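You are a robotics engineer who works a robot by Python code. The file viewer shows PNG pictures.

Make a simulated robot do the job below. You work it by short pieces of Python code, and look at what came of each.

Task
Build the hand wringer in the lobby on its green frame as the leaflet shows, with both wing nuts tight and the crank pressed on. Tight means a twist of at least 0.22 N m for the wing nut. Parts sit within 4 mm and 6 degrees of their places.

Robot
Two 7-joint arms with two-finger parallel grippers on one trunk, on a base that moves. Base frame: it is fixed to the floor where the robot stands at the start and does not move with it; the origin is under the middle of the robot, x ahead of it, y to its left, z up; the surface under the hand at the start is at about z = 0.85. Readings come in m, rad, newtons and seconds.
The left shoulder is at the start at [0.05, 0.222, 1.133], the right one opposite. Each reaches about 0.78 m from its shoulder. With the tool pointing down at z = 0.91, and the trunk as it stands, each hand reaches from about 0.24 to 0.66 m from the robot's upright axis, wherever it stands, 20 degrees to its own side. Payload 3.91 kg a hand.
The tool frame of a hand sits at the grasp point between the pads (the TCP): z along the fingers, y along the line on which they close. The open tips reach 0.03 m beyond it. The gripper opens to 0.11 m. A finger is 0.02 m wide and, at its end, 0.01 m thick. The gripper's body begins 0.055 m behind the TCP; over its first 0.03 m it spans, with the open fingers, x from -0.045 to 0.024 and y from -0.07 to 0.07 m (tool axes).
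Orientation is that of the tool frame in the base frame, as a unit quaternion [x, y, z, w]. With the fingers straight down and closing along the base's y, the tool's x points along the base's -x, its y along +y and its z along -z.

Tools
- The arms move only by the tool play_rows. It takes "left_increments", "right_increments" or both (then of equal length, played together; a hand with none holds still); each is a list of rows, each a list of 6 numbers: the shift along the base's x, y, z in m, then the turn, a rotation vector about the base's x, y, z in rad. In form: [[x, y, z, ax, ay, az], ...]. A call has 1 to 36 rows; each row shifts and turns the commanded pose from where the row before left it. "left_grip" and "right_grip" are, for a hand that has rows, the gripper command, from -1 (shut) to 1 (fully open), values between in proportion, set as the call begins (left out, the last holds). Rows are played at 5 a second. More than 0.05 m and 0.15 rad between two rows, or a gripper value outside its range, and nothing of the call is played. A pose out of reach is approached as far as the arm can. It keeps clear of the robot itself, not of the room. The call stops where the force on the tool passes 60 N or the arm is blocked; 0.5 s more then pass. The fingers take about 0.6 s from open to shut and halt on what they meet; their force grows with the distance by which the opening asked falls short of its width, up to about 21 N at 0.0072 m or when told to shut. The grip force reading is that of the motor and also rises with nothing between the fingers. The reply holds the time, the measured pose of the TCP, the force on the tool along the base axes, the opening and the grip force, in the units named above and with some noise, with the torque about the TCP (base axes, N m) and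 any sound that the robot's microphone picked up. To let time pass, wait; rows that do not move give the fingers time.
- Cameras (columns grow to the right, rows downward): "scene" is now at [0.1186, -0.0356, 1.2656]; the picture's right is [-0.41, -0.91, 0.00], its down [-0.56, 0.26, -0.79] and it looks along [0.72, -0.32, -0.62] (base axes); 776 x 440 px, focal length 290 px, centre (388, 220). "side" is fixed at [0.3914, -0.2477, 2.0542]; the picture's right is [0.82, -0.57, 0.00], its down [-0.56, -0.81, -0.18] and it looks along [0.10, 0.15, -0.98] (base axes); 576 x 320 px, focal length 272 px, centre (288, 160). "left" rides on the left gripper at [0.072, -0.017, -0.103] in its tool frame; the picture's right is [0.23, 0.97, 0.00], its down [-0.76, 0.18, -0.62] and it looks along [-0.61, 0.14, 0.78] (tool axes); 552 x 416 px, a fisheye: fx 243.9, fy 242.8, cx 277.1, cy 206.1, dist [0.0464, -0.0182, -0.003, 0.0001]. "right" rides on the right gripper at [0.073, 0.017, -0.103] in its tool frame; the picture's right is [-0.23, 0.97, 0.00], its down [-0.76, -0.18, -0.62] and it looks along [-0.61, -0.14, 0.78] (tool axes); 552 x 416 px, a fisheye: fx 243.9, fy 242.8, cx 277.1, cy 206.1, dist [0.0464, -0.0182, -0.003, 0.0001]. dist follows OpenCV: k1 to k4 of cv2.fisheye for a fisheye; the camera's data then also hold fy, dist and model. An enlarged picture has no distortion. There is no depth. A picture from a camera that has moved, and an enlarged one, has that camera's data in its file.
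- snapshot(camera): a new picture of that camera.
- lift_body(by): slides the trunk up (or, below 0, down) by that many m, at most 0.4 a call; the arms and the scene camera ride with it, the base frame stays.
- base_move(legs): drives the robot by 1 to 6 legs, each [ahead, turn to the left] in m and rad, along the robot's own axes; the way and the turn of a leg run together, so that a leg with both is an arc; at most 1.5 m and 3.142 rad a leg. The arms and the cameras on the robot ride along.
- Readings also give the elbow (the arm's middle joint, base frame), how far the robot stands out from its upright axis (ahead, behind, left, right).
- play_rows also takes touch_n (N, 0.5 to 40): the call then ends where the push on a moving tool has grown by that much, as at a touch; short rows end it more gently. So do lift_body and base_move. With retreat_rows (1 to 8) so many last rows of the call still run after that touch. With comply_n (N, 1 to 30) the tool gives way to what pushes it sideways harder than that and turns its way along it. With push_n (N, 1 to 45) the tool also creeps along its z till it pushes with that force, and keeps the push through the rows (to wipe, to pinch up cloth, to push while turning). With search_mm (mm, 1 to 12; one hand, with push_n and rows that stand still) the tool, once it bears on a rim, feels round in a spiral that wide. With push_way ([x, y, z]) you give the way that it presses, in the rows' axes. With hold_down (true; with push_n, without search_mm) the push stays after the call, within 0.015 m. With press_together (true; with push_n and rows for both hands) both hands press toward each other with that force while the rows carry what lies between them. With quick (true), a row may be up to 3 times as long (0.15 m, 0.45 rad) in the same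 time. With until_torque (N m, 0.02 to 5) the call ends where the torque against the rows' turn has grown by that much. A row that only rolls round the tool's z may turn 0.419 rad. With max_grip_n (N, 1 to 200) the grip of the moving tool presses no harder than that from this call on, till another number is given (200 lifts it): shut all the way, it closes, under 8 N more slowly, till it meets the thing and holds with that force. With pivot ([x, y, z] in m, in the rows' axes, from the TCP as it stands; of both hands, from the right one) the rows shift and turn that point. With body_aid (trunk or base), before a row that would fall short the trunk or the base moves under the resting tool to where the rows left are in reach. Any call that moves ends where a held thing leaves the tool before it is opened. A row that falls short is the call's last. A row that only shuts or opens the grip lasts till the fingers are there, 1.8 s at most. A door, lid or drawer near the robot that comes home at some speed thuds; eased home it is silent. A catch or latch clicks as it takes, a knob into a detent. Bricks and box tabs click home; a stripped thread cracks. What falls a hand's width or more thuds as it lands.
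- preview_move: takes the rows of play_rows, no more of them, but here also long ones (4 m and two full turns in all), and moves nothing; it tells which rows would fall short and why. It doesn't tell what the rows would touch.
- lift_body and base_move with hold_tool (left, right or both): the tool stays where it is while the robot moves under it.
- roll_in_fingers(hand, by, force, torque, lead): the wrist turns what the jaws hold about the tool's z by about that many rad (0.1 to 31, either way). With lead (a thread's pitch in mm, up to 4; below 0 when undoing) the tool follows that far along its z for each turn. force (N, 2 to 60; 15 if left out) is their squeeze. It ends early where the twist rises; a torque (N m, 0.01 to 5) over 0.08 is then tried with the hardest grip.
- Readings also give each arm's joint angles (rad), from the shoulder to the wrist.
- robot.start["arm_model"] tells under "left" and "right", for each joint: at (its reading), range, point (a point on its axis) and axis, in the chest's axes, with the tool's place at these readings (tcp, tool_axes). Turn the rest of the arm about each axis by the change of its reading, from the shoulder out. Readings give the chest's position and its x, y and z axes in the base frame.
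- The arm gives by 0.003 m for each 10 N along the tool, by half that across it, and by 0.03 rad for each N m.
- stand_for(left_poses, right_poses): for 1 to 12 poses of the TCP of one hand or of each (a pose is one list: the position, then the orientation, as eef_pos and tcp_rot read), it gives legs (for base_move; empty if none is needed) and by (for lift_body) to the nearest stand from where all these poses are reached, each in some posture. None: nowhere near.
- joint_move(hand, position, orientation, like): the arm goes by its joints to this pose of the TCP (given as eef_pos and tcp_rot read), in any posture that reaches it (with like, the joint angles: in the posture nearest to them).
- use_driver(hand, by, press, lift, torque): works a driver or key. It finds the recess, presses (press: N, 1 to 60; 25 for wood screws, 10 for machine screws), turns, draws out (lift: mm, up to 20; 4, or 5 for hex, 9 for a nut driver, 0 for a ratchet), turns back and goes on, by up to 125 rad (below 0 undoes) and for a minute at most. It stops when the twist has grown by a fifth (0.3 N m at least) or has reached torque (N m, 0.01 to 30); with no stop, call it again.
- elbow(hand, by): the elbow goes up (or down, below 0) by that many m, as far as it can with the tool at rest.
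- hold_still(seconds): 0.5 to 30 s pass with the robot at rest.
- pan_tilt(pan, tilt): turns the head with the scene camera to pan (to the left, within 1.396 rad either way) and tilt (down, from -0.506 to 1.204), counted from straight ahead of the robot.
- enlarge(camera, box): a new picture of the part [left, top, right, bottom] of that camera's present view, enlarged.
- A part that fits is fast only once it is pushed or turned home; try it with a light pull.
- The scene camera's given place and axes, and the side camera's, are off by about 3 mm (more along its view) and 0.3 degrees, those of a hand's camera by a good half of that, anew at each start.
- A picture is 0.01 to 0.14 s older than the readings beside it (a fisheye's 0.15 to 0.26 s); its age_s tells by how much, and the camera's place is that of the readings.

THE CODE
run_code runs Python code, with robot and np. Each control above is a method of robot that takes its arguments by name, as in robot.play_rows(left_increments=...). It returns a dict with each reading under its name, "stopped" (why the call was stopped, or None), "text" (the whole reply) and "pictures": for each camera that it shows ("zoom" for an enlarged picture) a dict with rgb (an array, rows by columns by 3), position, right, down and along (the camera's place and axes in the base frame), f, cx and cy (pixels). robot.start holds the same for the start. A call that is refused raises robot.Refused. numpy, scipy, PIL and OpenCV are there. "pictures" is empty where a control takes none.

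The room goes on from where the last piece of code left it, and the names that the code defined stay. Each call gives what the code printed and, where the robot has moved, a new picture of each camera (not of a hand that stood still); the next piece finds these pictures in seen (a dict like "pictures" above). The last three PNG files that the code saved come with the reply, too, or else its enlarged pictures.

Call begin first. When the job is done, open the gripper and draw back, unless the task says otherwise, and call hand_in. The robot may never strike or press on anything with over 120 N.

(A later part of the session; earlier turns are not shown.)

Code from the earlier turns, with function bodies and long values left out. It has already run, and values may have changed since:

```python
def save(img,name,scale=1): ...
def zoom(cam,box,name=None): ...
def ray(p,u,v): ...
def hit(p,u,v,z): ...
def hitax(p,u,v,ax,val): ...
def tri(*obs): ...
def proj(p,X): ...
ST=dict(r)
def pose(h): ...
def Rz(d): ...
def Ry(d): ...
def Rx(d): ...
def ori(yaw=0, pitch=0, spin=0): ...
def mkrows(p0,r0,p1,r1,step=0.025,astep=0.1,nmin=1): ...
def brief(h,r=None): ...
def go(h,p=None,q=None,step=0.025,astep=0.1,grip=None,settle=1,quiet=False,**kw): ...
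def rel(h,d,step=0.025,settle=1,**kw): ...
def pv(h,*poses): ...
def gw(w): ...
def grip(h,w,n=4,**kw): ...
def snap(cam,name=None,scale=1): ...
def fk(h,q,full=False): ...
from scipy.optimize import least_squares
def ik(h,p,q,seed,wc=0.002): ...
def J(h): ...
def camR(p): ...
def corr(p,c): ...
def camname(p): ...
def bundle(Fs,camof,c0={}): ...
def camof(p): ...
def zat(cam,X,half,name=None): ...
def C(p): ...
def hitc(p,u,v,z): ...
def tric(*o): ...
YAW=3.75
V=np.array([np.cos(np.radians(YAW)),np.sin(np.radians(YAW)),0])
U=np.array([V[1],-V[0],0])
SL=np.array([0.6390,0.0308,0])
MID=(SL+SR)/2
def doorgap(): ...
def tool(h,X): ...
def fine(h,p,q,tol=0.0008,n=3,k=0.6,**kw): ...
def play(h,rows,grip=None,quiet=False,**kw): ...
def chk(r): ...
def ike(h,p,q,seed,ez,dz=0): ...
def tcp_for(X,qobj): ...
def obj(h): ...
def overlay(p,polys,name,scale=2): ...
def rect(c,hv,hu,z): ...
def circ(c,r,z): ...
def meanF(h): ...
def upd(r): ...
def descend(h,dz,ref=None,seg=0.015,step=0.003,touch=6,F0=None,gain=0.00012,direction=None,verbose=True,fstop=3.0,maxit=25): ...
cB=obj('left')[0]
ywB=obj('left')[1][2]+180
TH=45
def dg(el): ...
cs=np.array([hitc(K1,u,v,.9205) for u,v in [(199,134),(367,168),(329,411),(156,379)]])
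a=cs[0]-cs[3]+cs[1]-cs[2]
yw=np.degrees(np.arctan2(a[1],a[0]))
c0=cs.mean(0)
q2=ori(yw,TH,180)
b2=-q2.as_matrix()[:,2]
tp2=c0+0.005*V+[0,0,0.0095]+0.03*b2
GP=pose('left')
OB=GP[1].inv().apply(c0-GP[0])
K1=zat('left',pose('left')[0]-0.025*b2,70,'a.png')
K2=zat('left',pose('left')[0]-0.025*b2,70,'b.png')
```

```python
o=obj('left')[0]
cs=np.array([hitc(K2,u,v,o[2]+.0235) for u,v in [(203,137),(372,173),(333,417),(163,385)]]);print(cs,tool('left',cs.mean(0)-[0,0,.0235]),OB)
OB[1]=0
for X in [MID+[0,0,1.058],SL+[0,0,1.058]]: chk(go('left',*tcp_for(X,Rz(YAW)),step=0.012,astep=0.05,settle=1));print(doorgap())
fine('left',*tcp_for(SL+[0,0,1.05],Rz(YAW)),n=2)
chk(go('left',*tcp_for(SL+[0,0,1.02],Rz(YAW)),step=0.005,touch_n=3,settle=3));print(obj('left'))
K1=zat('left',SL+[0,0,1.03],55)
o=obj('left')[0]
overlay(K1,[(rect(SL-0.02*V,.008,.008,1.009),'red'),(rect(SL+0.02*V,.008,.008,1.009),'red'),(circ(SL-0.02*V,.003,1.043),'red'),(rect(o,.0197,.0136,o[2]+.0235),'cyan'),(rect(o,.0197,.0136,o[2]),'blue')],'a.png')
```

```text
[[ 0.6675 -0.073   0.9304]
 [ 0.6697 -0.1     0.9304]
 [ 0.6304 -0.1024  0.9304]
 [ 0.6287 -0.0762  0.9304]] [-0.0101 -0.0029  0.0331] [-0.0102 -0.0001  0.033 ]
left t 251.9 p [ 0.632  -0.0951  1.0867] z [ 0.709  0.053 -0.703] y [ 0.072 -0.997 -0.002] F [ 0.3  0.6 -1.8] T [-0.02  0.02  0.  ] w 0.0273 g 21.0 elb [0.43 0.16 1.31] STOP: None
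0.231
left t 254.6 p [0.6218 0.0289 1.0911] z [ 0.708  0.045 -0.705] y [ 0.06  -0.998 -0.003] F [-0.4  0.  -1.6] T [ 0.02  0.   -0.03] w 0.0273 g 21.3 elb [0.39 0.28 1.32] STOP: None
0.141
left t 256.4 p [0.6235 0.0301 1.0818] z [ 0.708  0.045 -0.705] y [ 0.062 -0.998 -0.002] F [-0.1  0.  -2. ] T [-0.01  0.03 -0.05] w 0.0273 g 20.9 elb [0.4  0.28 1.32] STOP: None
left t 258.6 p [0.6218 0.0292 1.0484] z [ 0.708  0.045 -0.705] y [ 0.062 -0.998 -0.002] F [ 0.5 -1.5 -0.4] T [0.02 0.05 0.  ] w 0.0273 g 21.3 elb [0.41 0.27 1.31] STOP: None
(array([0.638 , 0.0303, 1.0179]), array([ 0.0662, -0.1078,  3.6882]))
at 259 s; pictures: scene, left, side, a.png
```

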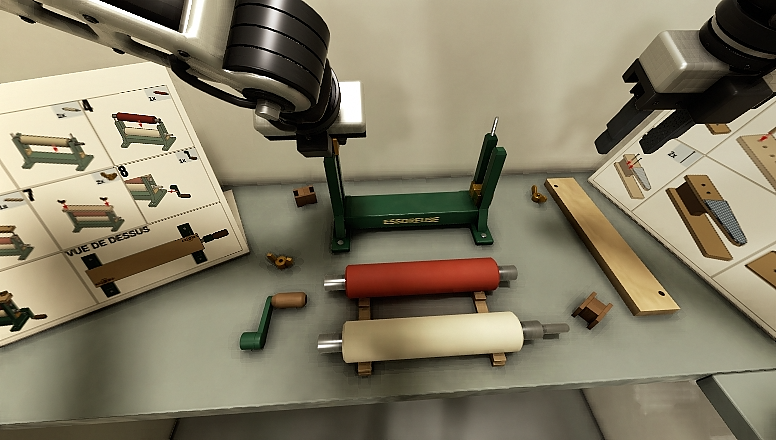

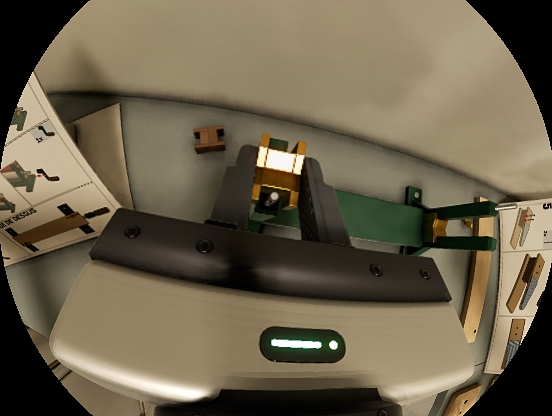

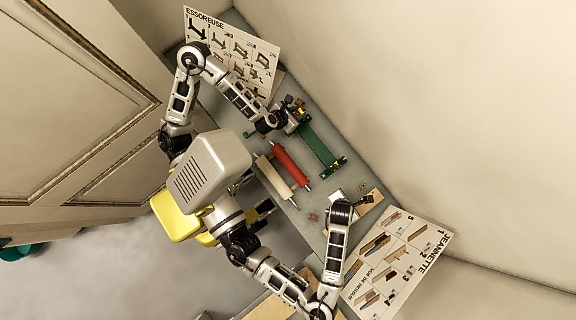

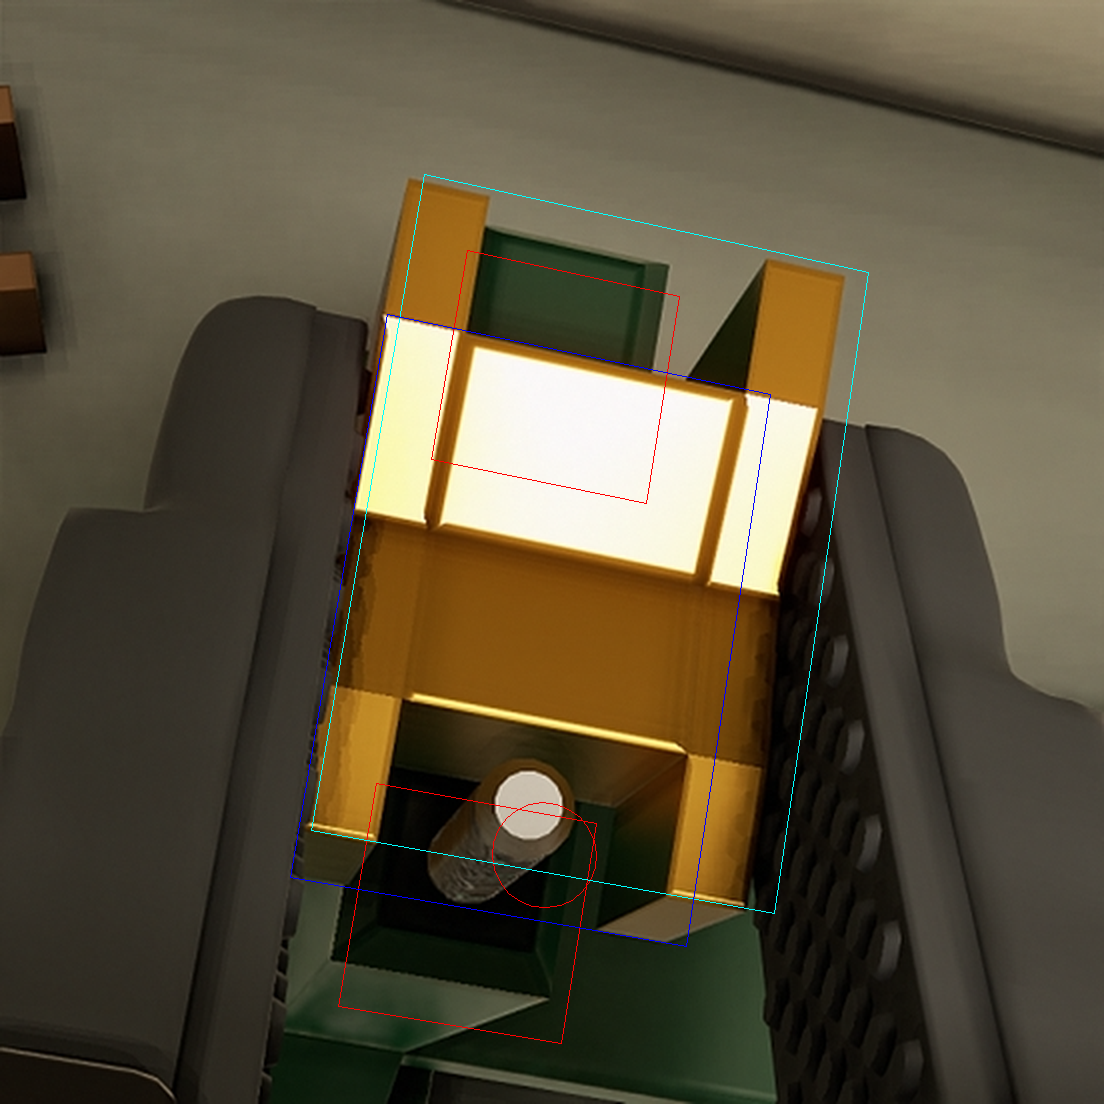

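```python
print({k:v for k,v in K1.items() if k!='rgb'});print({k:v for k,v in K2.items() if k!='rgb'})
def h2(p,u,v,z): return hitc(p,u/2-0.5,v/2-0.5,z)
cs=np.array([h2(K1,u,v,o[2]+.0235) for u,v in [(409,178),(845,276),(744,906),(306,827)]]);print(cs,cs.mean(0))
pb=h2(K1,669,265,1.009)-0.028*V-0.008*U
pf=h2(K1,549,999,1.009)+0.028*V-0.008*U
pf2=h2(K1,330,962,1.009)+0.028*V+0.008*U
pst=h2(K1,529,805,1.044)+0.02*V
print(pb,pf,pf2,pst)
dl=np.mean([pb,pf,pf2,pst],0)-cs.mean(0);dl[2]=0;print(dl)
TL=o+dl
fine('left',*tcp_for([TL[0],TL[1],1.018],Rz(YAW)),n=3,touch_n=3);print(obj('left'),TL)
K1=zat('left',SL+[0,0,1.03],55,'a.png')
```

```text
{'position': array([0.5985, 0.0451, 1.1731]), 'right': array([ 0.2198, -0.9624,  0.1596]), 'down': array([-0.966 , -0.2375, -0.102 ]), 'along': array([ 0.136 , -0.1318, -0.9819]), 'f': 1170.5, 'cx': 276.4, 'cy': 450.7, 'age_s': 0.226, 'hand': 'left'}
{'position': array([ 0.61  , -0.0742,  1.064 ]), 'right': array([ 0.2273, -0.9607,  0.1591]), 'down': array([-0.9649, -0.2442, -0.0968]), 'along': array([ 0.1319, -0.1315, -0.9825]), 'f': 902.6, 'cx': 259.6, 'cy': 414.6, 'age_s': 0.212, 'hand': 'left'}
[[0.6563 0.046  1.0414]
 [0.6579 0.0193 1.0414]
 [0.6192 0.0173 1.0414]
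 [0.6176 0.0429 1.0414]] [0.6377 0.0314 1.0414]
[0.6411 0.032  1.009 ] [0.6419 0.0324 1.009 ] [0.6418 0.0321 1.009 ] [0.6414 0.0324 1.044 ]
[0.0038 0.0009 0.    ]
left t 261.6 p [0.6247 0.0302 1.0488] z [ 0.707  0.043 -0.706] y [ 0.059 -0.998 -0.001] F [ 0.   0.5 -1.3] T [-0.01 -0.01 -0.03] w 0.0273 g 21.0 elb [0.41 0.27 1.31] STOP: None
(array([0.6409, 0.0312, 1.0183]), array([0.0079, 0.0002, 3.54  ])) [0.6418 0.0312 1.0179]
at 262 s; pictures: scene, left, side, a.png
```

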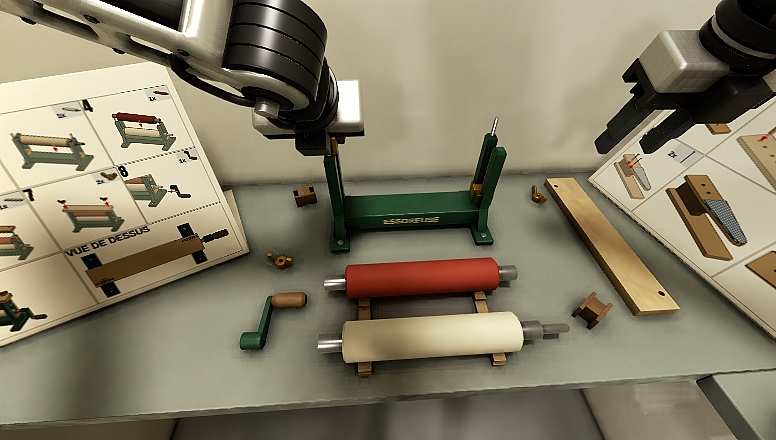

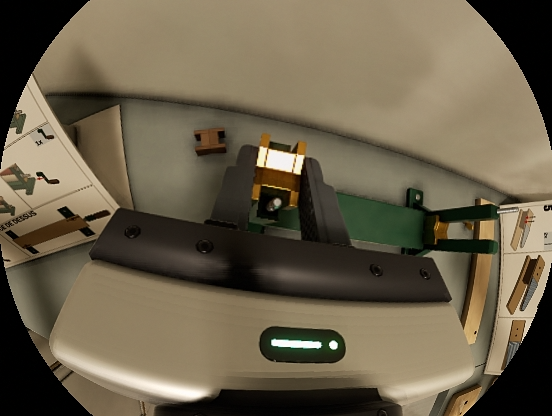

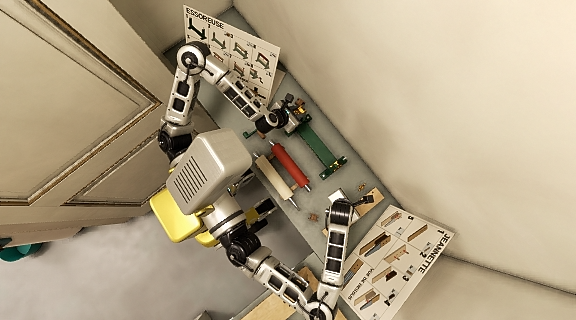

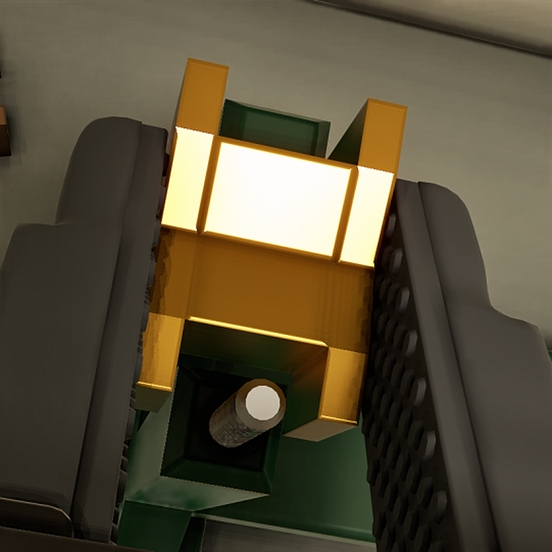

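```python
r=robot.snapshot(camera='left');print(r.keys())
descend('left',0.125,seg=0.012,F0=[0,0,-1.2],ref=pose('left')[0]+[0.0005,0,0]);print(obj('left'))
K2=zat('scene',SL+[0,0,0.98],90,'b.png')
```

```text
dict_keys(['stopped', 'text', 'taken', 'pictures'])
  p [0.6254 0.0297 1.0368] dF [-2.6 -0.   0.7] w 0.0273  []
  p [0.6264 0.0304 1.0266] dF [-0.3 -0.5  0. ] w 0.0273  []
  p [0.6256 0.0296 1.0133] dF [-0.1 -0.4 -0.1] w 0.0273  []
  p [0.6246 0.0294 0.9995] dF [ 0.2 -0.4 -0.1] w 0.0273  []
  p [0.6257 0.0314 0.9887] dF [ 0.3 -3.2  0.7] w 0.0273  []
  p [0.6228 0.0298 0.9774] dF [ 0.5 -3.2  0.9] w 0.0273  []
  p [0.6241 0.0293 0.9644] dF [-0.3 -2.5  0.8] w 0.0273  []
  p [0.6237 0.0299 0.9552] dF [-0.2 -2.8  0.6] w 0.0273  []
  p [0.6258 0.0296 0.9387] dF [ 0.  -0.2 -0.5] w 0.0273  []
  p [0.6248 0.0283 0.9315] dF [0.2 0.1 1.7] w 0.0273 stop []
  p [0.6252 0.0282 0.9315] dF [-0.1  0.2  1.2] w 0.0273 stop []
(array([0.6415, 0.0293, 0.9011]), array([ 0.167 , -0.2612,  3.7336]))
at 283 s; pictures: scene, left, side, b.png
```

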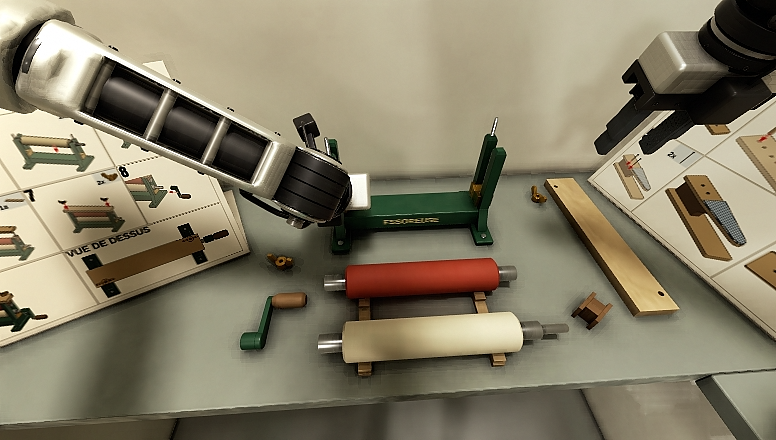

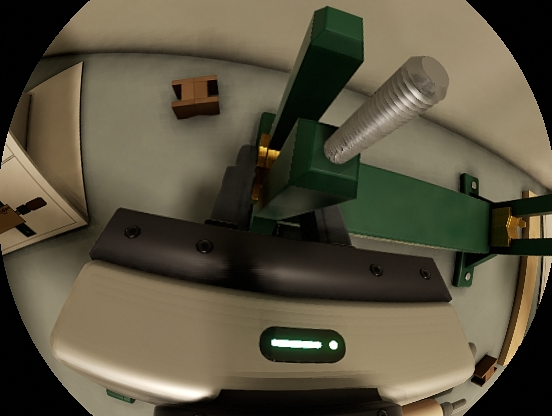

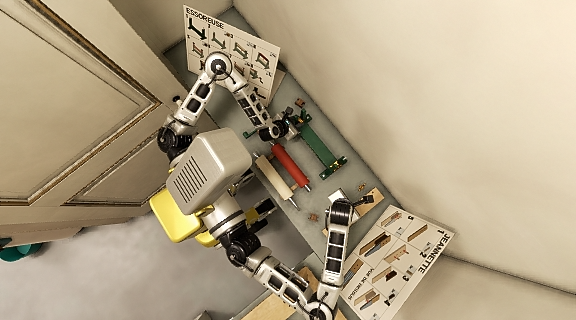

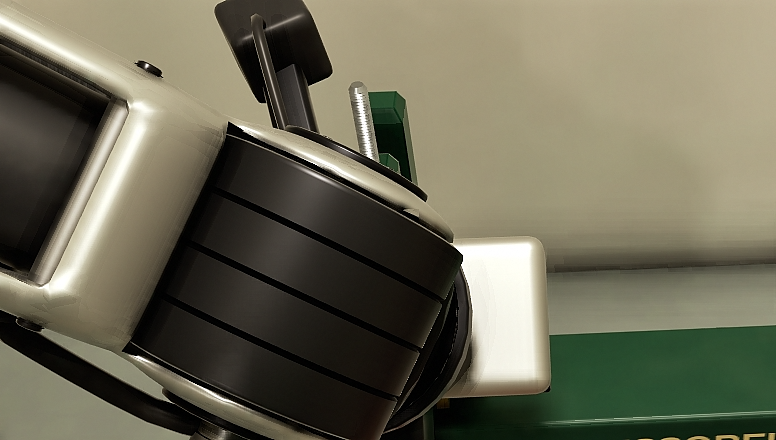

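```python
grip('left',0.045,n=4)
b2=-pose('left')[1].as_matrix()[:,2]
chk(rel('left',b2*0.04+[0,0,0.03],step=0.012,touch_n=8,settle=0));print(doorgap())
chk(rel('left',[0,0,0.11],step=0.02,settle=0));print(doorgap())
chk(go('left',[0.61,0.05,1.14],ori(YAW,15,180),settle=0));print(doorgap())
chk(go('left',[0.62,0.08,1.15],ori(100,0),settle=0,astep=0.12));print(doorgap())
chk(go('left',[0.63,0.09,1.16],ori(20,0),settle=1,astep=0.12));print(doorgap())
K1=zat('scene',SL+[0,0,0.92],50,'a.png')
K2=zat('scene',[0.46,-0.12,0.88],150,'b.png')
K3=zat('side',[0.46,-0.12,0.88],60,'c.png')
```

```text
left t 284.1 p [0.6252 0.0282 0.9315] z [ 0.71   0.047 -0.703] y [ 0.062 -0.998 -0.004] F [ 0.1 -0.5  0.1] T [ 0.02 -0.02 -0.01] w 0.0451 g 0.0 elb [0.46 0.25 1.23] STOP: None
left t 287.1 p [0.5951 0.0292 0.9892] z [ 0.711  0.046 -0.702] y [ 0.064 -0.998 -0.002] F [ 0.2 -0.6  0.2] T [ 0.04 -0.01  0.01] w 0.0451 g 0.0 elb [0.44 0.27 1.27] STOP: None
0.165
left t 288.6 p [0.5954 0.0276 1.1014] z [ 0.709  0.046 -0.704] y [ 0.062 -0.998 -0.002] F [-0.4 -0.5  0.6] T [-0.02  0.02  0.01] w 0.0451 g 0.2 elb [0.4  0.29 1.31] STOP: None
0.132
left t 290.4 p [0.6092 0.0494 1.138 ] z [ 0.257  0.018 -0.966] y [ 0.061 -0.998 -0.002] F [-1.   0.   0.7] T [ 0.02 -0.02 -0.01] w 0.0451 g 0.1 elb [0.41 0.29 1.3 ] STOP: None
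0.137
left t 293.4 p [0.6202 0.08   1.1494] z [ 0.002 -0.004 -1.   ] y [-0.984 -0.179 -0.001] F [0.  0.4 0.8] T [ 0.02 -0.01  0.01] w 0.0451 g 0.1 elb [0.44 0.29 1.26] STOP: None
0.148
left t 296.1 p [0.6313 0.0903 1.1619] z [ 0.    -0.002 -1.   ] y [-0.343  0.939 -0.002] F [ 0.1 -0.5 -0.8] T [-0.01 -0.02  0.02] w 0.0451 g 0.0 elb [0.44 0.28 1.26] STOP: None
0.153
at 296 s; pictures: scene, left, side, a.png, b.png, c.png
```

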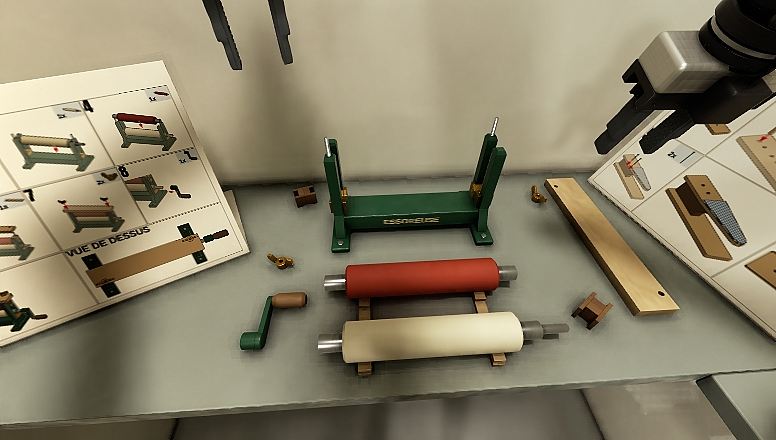

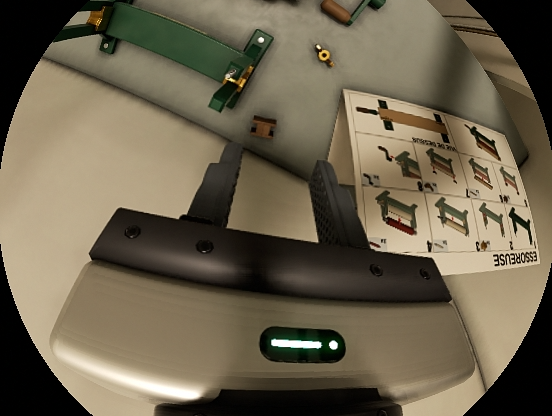

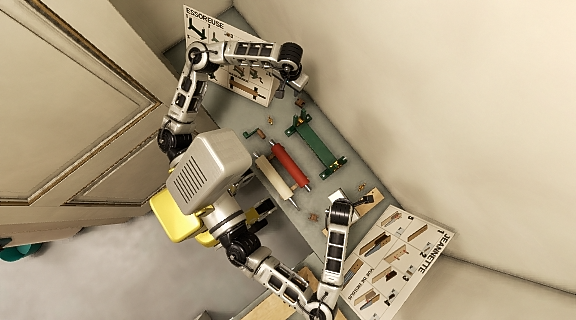

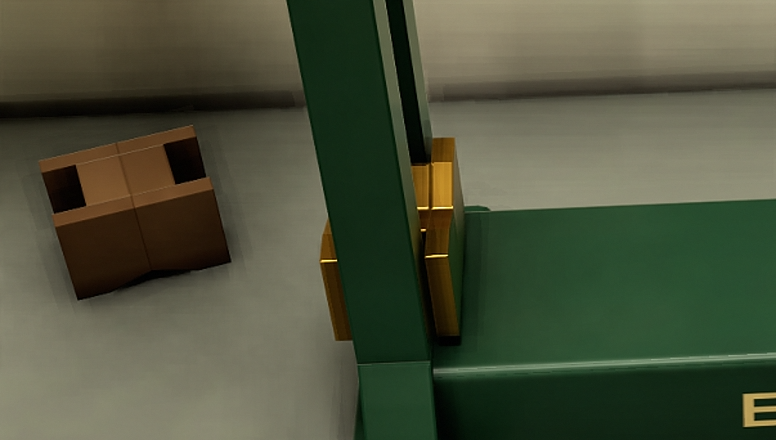

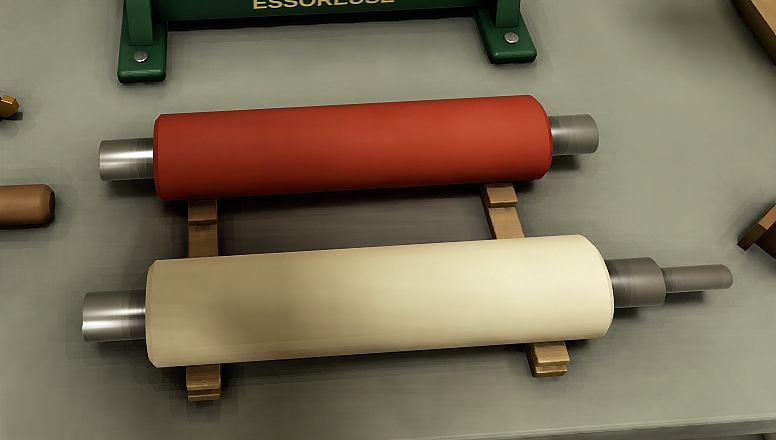

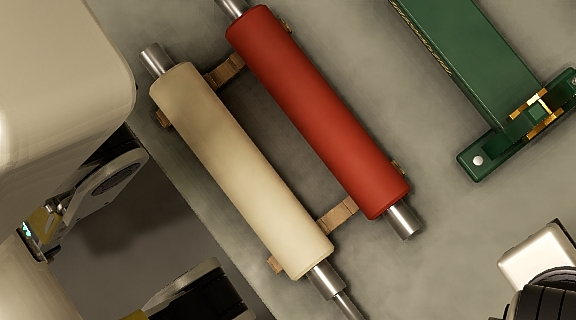

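```python
r=upd(robot.lift_body(by=0.06));brief('right');brief('left')
pv('right',([0.50,-0.25,1.10],ori(-130)),([0.43,-0.14,1.06],ori(YAW-90)),([0.417,-0.10,0.89],ori(YAW-90)),([0.417,-0.10,1.09],ori(YAW-90)),(MID+[0,0,1.09],ori(YAW-90)),(MID+[0,0,0.94],ori(YAW-90)))
```

```text
right t 297.4 p [ 0.5705 -0.3481  1.1375] z [ 0.337 -0.006 -0.941] y [-0.003 -1.     0.006] F [ 0.  -0.6  0.4] T [-0.02  0.02  0.01] w 0.0453 g 0.0 elb [ 0.31 -0.54  1.25] STOP: None
left t 297.4 p [0.6321 0.0909 1.221 ] z [-0.002 -0.002 -1.   ] y [-0.347  0.938 -0.002] F [ 0.4 -0.1 -0.5] T [ 0.    0.02 -0.03] w 0.0451 g 0.1 elb [0.44 0.28 1.33] STOP: None
every row is in reach
at 297 s; pictures: scene, right, left, side
```

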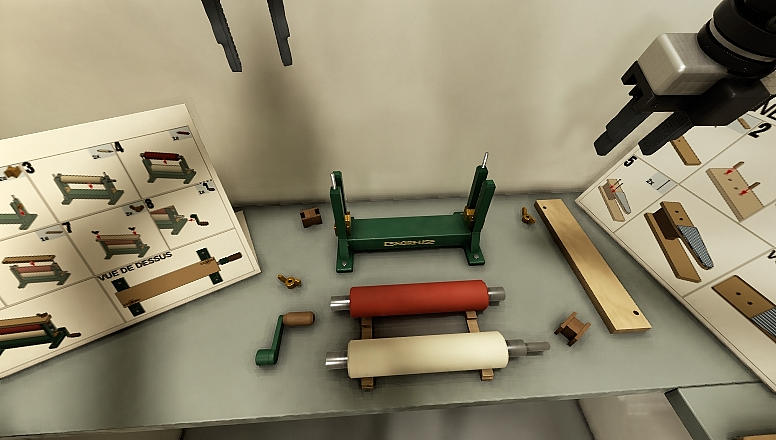

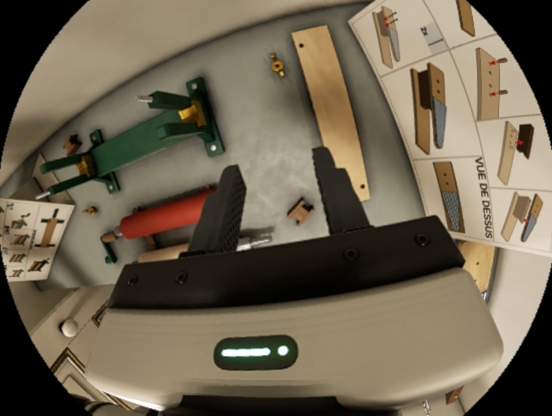

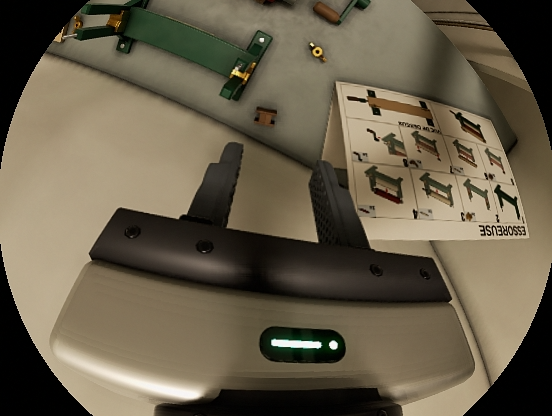

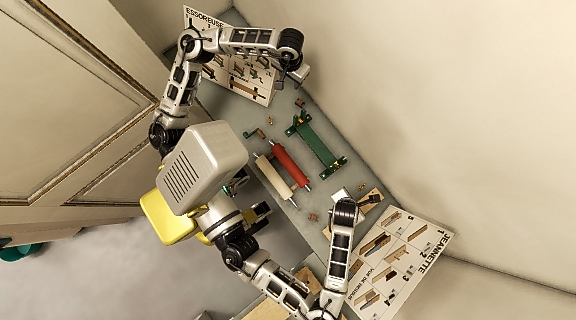

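```python
chk(go('right',[0.50,-0.28,1.08],ori(-130),grip=1,settle=0))
chk(go('right',[0.44,-0.30,1.02],ori(YAW-90),settle=5))
RW1=zat('right',[0.45,-0.235,0.885],100,'a.png')
chk(go('right',[0.43,-0.07,1.02],ori(YAW-90),settle=5))
RW2=zat('right',[0.44,0.01,0.885],100,'b.png')
chk(go('right',[0.42,-0.10,1.0],ori(YAW-90),settle=5))
RW3=snap('right','c.png',2);RW3['hand']='right'
```

```text
right t 299.9 p [ 0.4992 -0.2807  1.0819] z [-0.005  0.002 -1.   ] y [ 0.767 -0.642 -0.005] F [-0.5 -0.3  0.2] T [-0.01  0.   -0.03] w 0.1096 g 0.1 elb [ 0.34 -0.52  1.26] STOP: None
right t 302.6 p [ 0.4393 -0.2998  1.0214] z [ 0.007  0.004 -1.   ] y [0.998 0.059 0.007] F [-1.2 -0.3  0.6] T [-0.02  0.01  0.01] w 0.1096 g 0.2 elb [ 0.3  -0.55  1.22] STOP: None
right t 305.7 p [ 0.4313 -0.0667  1.0156] z [-0.004 -0.002 -1.   ] y [ 0.998  0.068 -0.004] F [-0.6 -1.   0.6] T [ 0.01  0.01 -0.03] w 0.1096 g 0.0 elb [ 0.48 -0.35  1.26] STOP: None
right t 307.2 p [ 0.4206 -0.1035  1.0024] z [-0.004 -0.002 -1.   ] y [ 0.998  0.068 -0.004] F [-0.7  0.5 -0.4] T [-0.01  0.01  0.  ] w 0.1096 g 0.0 elb [ 0.47 -0.38  1.25] STOP: None
at 307 s; pictures: scene, right, side, a.png, b.png, c.png
```

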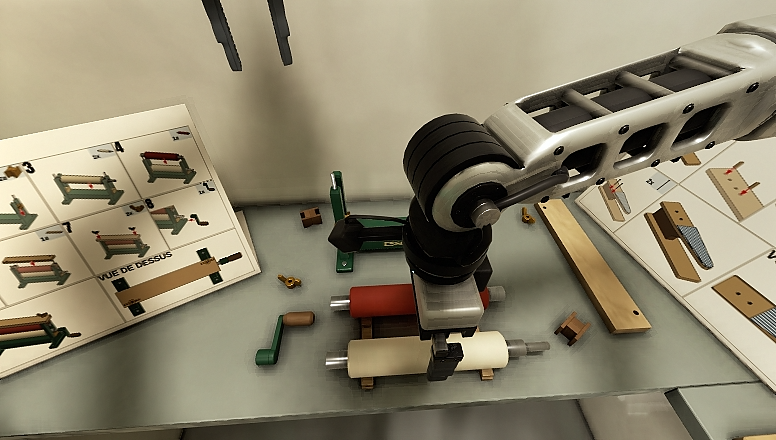

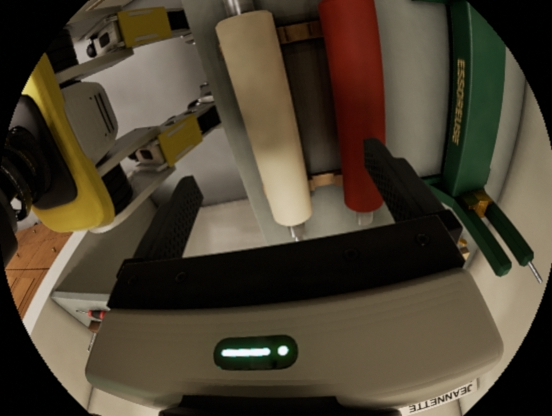

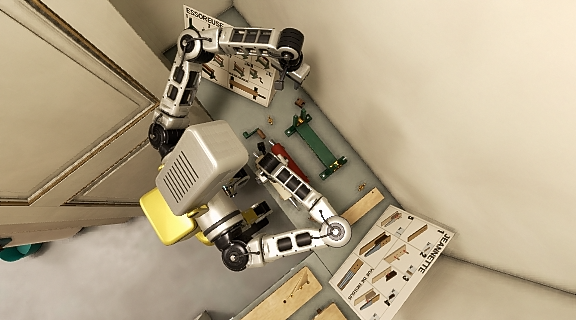

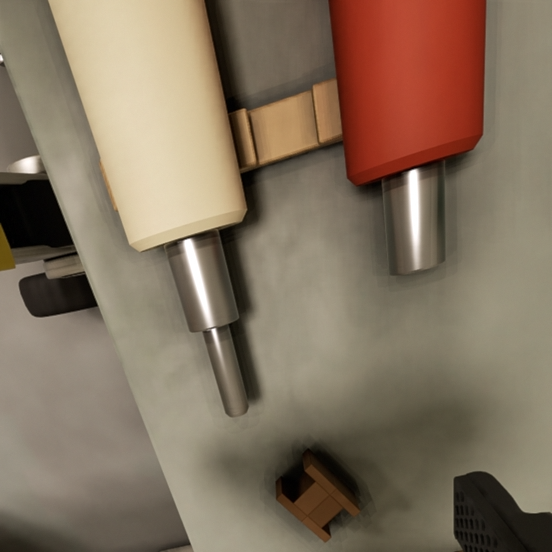

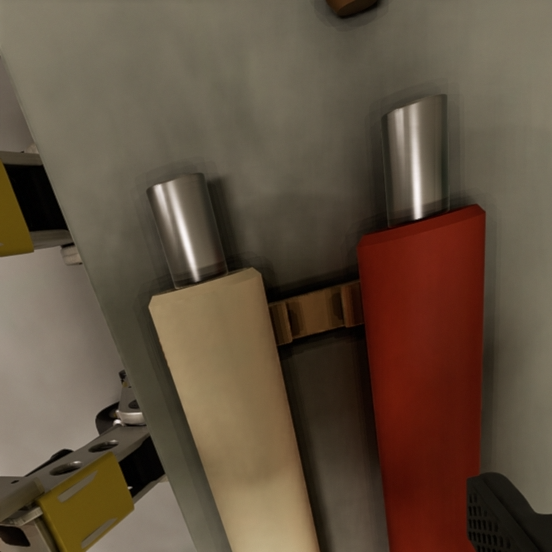

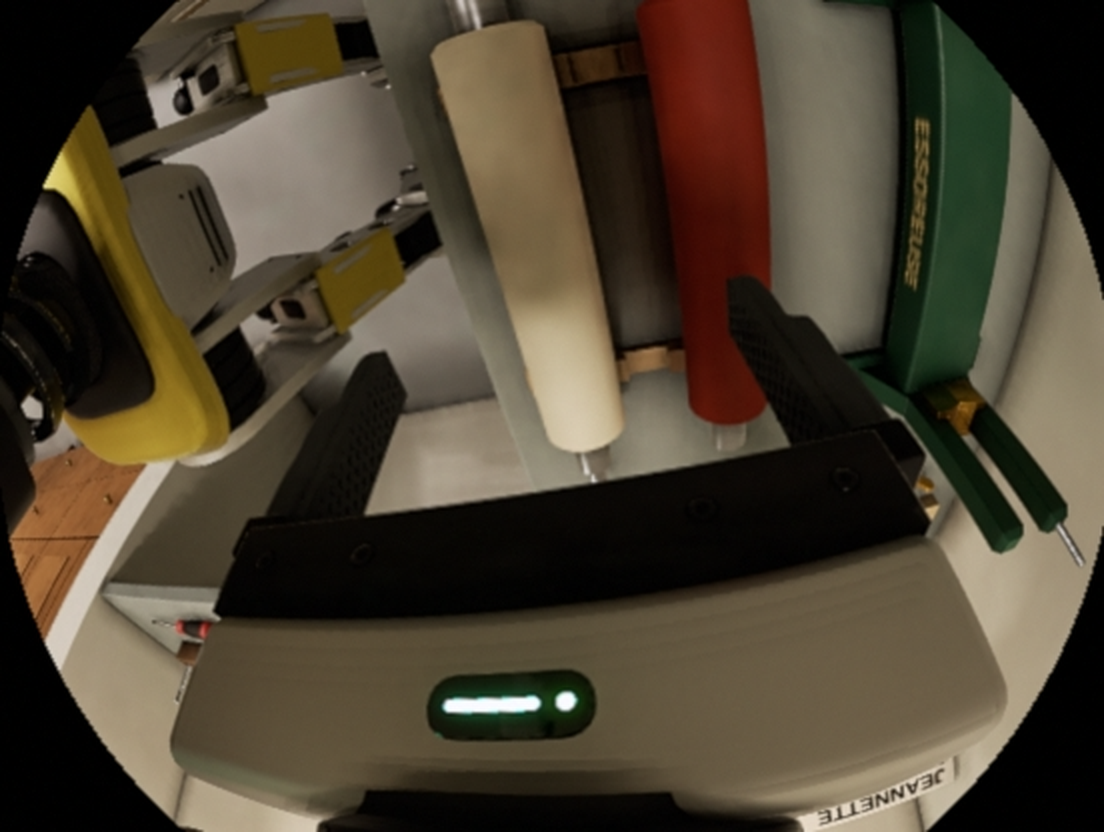

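```python
def fitcyl(obs,x0):
    def f(x):
        a=np.array([np.sin(x[2]),-np.cos(x[2]),0]);c=np.array([x[0],-0.1,x[1]]);res=[]
        for p,u,v in obs:
            o,d=ray(C(p),u,v);n=np.cross(d,a);n/=np.linalg.norm(n);res.append(abs((c-o)@n)-x[3])
        return np.array(res)
    s=least_squares(f,x0,x_scale=0.01);print(s.x,np.degrees(s.x[2]),(s.fun*1000).round(1));return s.x
def along(x,p,u,v):
    a=np.array([np.sin(x[2]),-np.cos(x[2]),0]);c=np.array([x[0],-0.1,x[1]]);o,d=ray(C(p),u,v)
    M=np.array([a,-d]).T;t=np.linalg.lstsq(M,o-c,rcond=None)[0];return t[0],np.linalg.norm(c+a*t[0]-o-d*t[1])
WC=fitcyl([(RW1,48,0),(RW1,128,243),(RW1,205,0),(RW1,247,210),(RW2,149,307),(RW2,227,550),(RW2,262,275),(RW2,319,550),(K2,157,260),(K2,580,235),(K2,157,367),(K2,603,337)],[0.417,0.885,0.06,0.024])
RCy=fitcyl([(RW1,329,0),(RW1,346,177),(RW1,486,0),(RW1,483,134),(RW2,358,248),(RW2,388,550),(RW2,485,212),(RW2,480,470),(K2,160,114),(K2,530,95),(K2,163,201),(K2,545,181)],[0.5,0.885,0.06,0.024])
for n,o_ in dict(bodyR=[(RW1,138,251),(RW1,243,221)],axR=[(RW1,190,329),(RW1,238,317)],tip=[(RW1,225,413),(RW1,248,408)],bodyL=[(RW2,152,296),(RW2,253,267)],axL=[(RW2,146,189),(RW2,203,174)]).items(): print('W',n,[np.round(along(WC,*o),4) for o in o_])
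for n,o_ in dict(bodyR=[(RW1,357,185),(RW1,474,149)],axR=[(RW1,390,273),(RW1,445,260)],bodyL=[(RW2,362,237),(RW2,477,204)],axL=[(RW2,381,116),(RW2,447,96)]).items(): print('R',n,[np.round(along(RCy,*o),4) for o in o_])
```

```text
[0.4129 0.883  0.0568 0.0239] 3.2565085040912805 [-0.1 -0.2  0.1 -0.  -0.4  1.4  0.3  0.5 -0.4 -0.4 -0.1 -0.6]
[0.4996 0.8812 0.0548 0.0239] 3.138541488524805 [-0.1  0.1 -0.3 -0.1 -0.2 -0.1 -0.5  0.5 -0.   0.4 -0.   0.3]
W bodyR [array([0.1183, 0.0209]), array([0.1186, 0.0215])]
W axR [array([0.148, 0.01 ]), array([0.1486, 0.0112])]
W tip [array([0.1845, 0.0052]), array([0.1851, 0.0059])]
W bodyL [array([-0.0995,  0.0209]), array([-0.0996,  0.0213])]
W axL [array([-0.1304,  0.0109]), array([-0.13  ,  0.0106])]
R bodyR [array([0.113 , 0.0203]), array([0.1131, 0.021 ])]
R axR [array([0.1432, 0.0103]), array([0.1434, 0.0111])]
R bodyL [array([-0.1044,  0.0217]), array([-0.1051,  0.0205])]
R axL [array([-0.136 ,  0.0114]), array([-0.1355,  0.0104])]
at 307 s; pictures: none, as the robot has not moved
```

```python
ywR=3.2
cW=np.array([0.4134,-0.1095,0.882])
qR=ori(ywR-90)
tp=cW+0.004*U+[0,0,0.007]
chk(go('right',tp+[0,0,0.065],qR,grip=gw(0.072),settle=2))
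fine('right',tp+[0,0,0.06],qR,n=2)
chk(go('right',tp,qR,step=0.008,touch_n=5,settle=2))
fine('right',tp,qR,n=2,touch_n=5)
play('right',[[0]*6]*3,quiet=True);F00=meanF('right');print(F00)
grip('right',0,n=6);print(meanF('right'))
GP=pose('right');OB=GP[1].inv().apply(cW-GP[0]);OB[1]=0; OQ=GP[1].inv()*Rz(ywR)
chk(rel('right',[0,0,0.012],step=0.003,settle=3));print(meanF('right'))
K1=zat('scene',cW,160,'a.png')
upd(robot.hold_still(seconds=3));brief('right')
K1=zat('scene',cW,160,'b.png')
```

```text
right t 308.1 p [ 0.4125 -0.112   0.953 ] z [ 0.003  0.    -1.   ] y [0.998 0.058 0.003] F [-0.3  0.5  0. ] T [-0.01 -0.03  0.  ] w 0.0718 g 0.0 elb [ 0.47 -0.38  1.22] STOP: None
right t 309.9 p [ 0.4137 -0.1135  0.9478] z [ 0.004 -0.004 -1.   ] y [0.999 0.048 0.004] F [ 0.1 -0.3 -1.7] T [0.02 0.   0.03] w 0.0718 g 0.0 elb [ 0.47 -0.39  1.22] STOP: None
right t 312.8 p [ 0.4132 -0.1135  0.8918] z [-0.003  0.003 -1.   ] y [ 0.998  0.057 -0.003] F [1.  0.2 0.1] T [ 0.   -0.02 -0.01] w 0.0718 g 0.1 elb [ 0.48 -0.38  1.18] STOP: None
right t 314.8 p [ 0.4153 -0.1125  0.8888] z [-0.003  0.003 -1.   ] y [ 0.998  0.057 -0.003] F [ 0.3 -0.6 -0.5] T [0.02 0.   0.04] w 0.0718 g 0.1 elb [ 0.48 -0.38  1.18] STOP: None
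[ 0.3  -0.02  0.19]
right t 317.1 p [ 0.4152 -0.1125  0.8888] z [-0.003  0.003 -1.   ] y [ 0.998  0.057 -0.003] F [-0.9 -0.8  0.3] T [-0.05  0.01 -0.01] w 0.0476 g 21.3 elb [ 0.48 -0.38  1.18] STOP: None
[0.01 0.17 0.19]
right t 318.6 p [ 0.4147 -0.1134  0.9002] z [-0.003 -0.    -1.   ] y [ 0.998  0.057 -0.003] F [ 1.7  0.2 -6.7] T [-0.01  0.    0.03] w 0.0476 g 20.8 elb [ 0.48 -0.38  1.19] STOP: None
[-0.37 -0.16 -6.79]
right t 321.6 p [ 0.4147 -0.1133  0.9   ] z [-0.003 -0.    -1.   ] y [ 0.998  0.057 -0.003] F [ 0.5 -1.  -6.6] T [-0.03 -0.01  0.03] w 0.0476 g 20.7 elb [ 0.48 -0.38  1.19] STOP: None
at 322 s; pictures: scene, right, side, a.png, b.png
```

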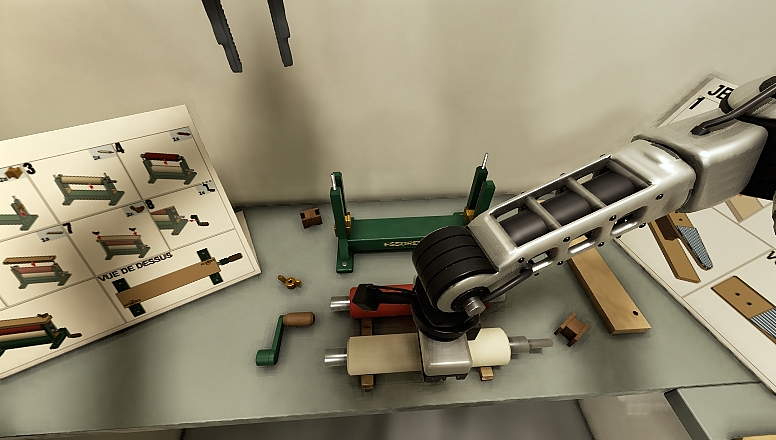

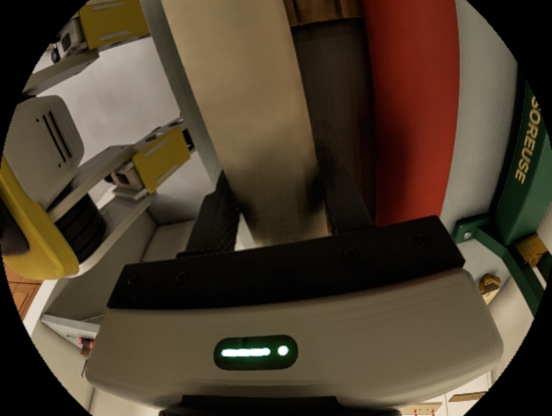

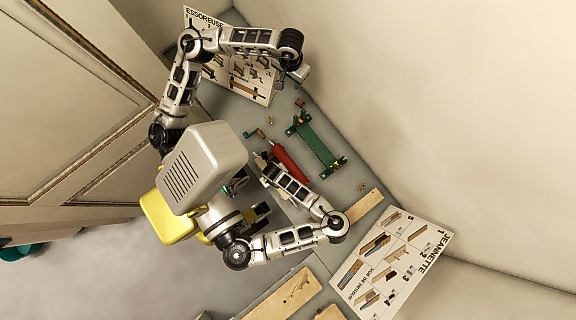

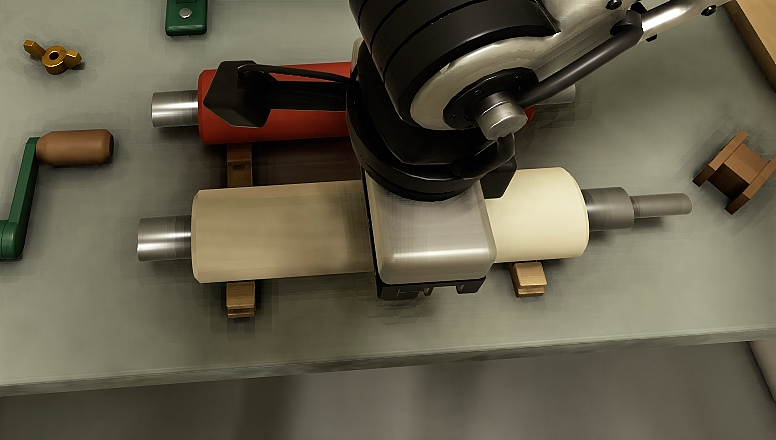

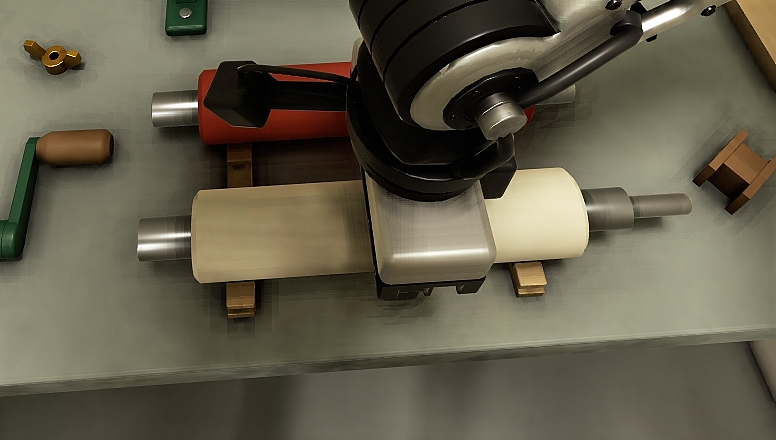

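```python
SL=np.array([0.6398,0.0303,0]);SR=np.array([0.6552,-0.2202,0]);MID=(SL+SR)/2;YAW=3.55
V=np.array([np.cos(np.radians(YAW)),np.sin(np.radians(YAW)),0]);U=np.array([V[1],-V[0],0])
chk(go('left',[0.66,0.12,1.21],ori(0,0),settle=0,grip=1));print(doorgap())
for X in [[0.415,-0.109,0.95],[0.53,-0.103,0.98],[0.56,-0.10,1.075],MID+[0,0,1.075]]:
    chk(go('right',*tcp_for(X,Rz(YAW)),step=0.014,astep=0.05,settle=0))
fine('right',*tcp_for(MID+[0,0,1.062],Rz(YAW)),n=3);print(obj('right'))
K1=zat('scene',SL+[0,0,1.05],50,'a.png')
K2=zat('scene',SR+[0,0,1.05],50,'b.png')
K3=zat('left',SL+[0,0,1.05],50,'c.png')
```

```text
left t 322.8 p [0.6595 0.1205 1.2095] z [ 0.002  0.002 -1.   ] y [0.01  1.    0.002] F [-0.9 -0.2  0.2] T [-0.01  0.01  0.03] w 0.11 g 0.0 elb [0.44 0.29 1.31] STOP: None
0.15
right t 324.1 p [ 0.4165 -0.1108  0.9576] z [-0.002  0.004 -1.   ] y [ 0.998  0.065 -0.001] F [ 0.1  0.4 -6.7] T [-0.03  0.   -0.03] w 0.0476 g 21.0 elb [ 0.47 -0.38  1.22] STOP: None
right t 326.3 p [ 0.5311 -0.1094  0.9862] z [-0.006  0.003 -1.   ] y [ 0.998  0.062 -0.006] F [ 0.7  0.8 -8.1] T [-0.01 -0.04 -0.03] w 0.0476 g 21.2 elb [ 0.47 -0.39  1.23] STOP: None
right t 328.3 p [ 0.5577 -0.1022  1.0843] z [-0.004  0.001 -1.   ] y [ 0.998  0.065 -0.004] F [-0.5  0.6 -7.3] T [-0.02 -0.04 -0.03] w 0.0476 g 20.7 elb [ 0.46 -0.38  1.27] STOP: None
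right t 330.3 p [ 0.6483 -0.0964  1.0798] z [ 0.003  0.    -1.   ] y [0.998 0.064 0.003] F [ 0.3  0.7 -7. ] T [-0.05  0.01  0.02] w 0.0476 g 21.1 elb [ 0.48 -0.33  1.26] STOP: None
right t 333.7 p [ 0.6469 -0.098   1.0683] z [ 0.003  0.006 -1.   ] y [0.998 0.061 0.003] F [-0.3 -0.4 -7.5] T [-0.05  0.    0.  ] w 0.0476 g 20.7 elb [ 0.48 -0.34  1.25] STOP: None
(array([ 0.6467, -0.0949,  1.0615]), array([ 0.1529, -0.3292,  3.4442]))
at 334 s; pictures: scene, right, left, side, a.png, b.png, c.png
```

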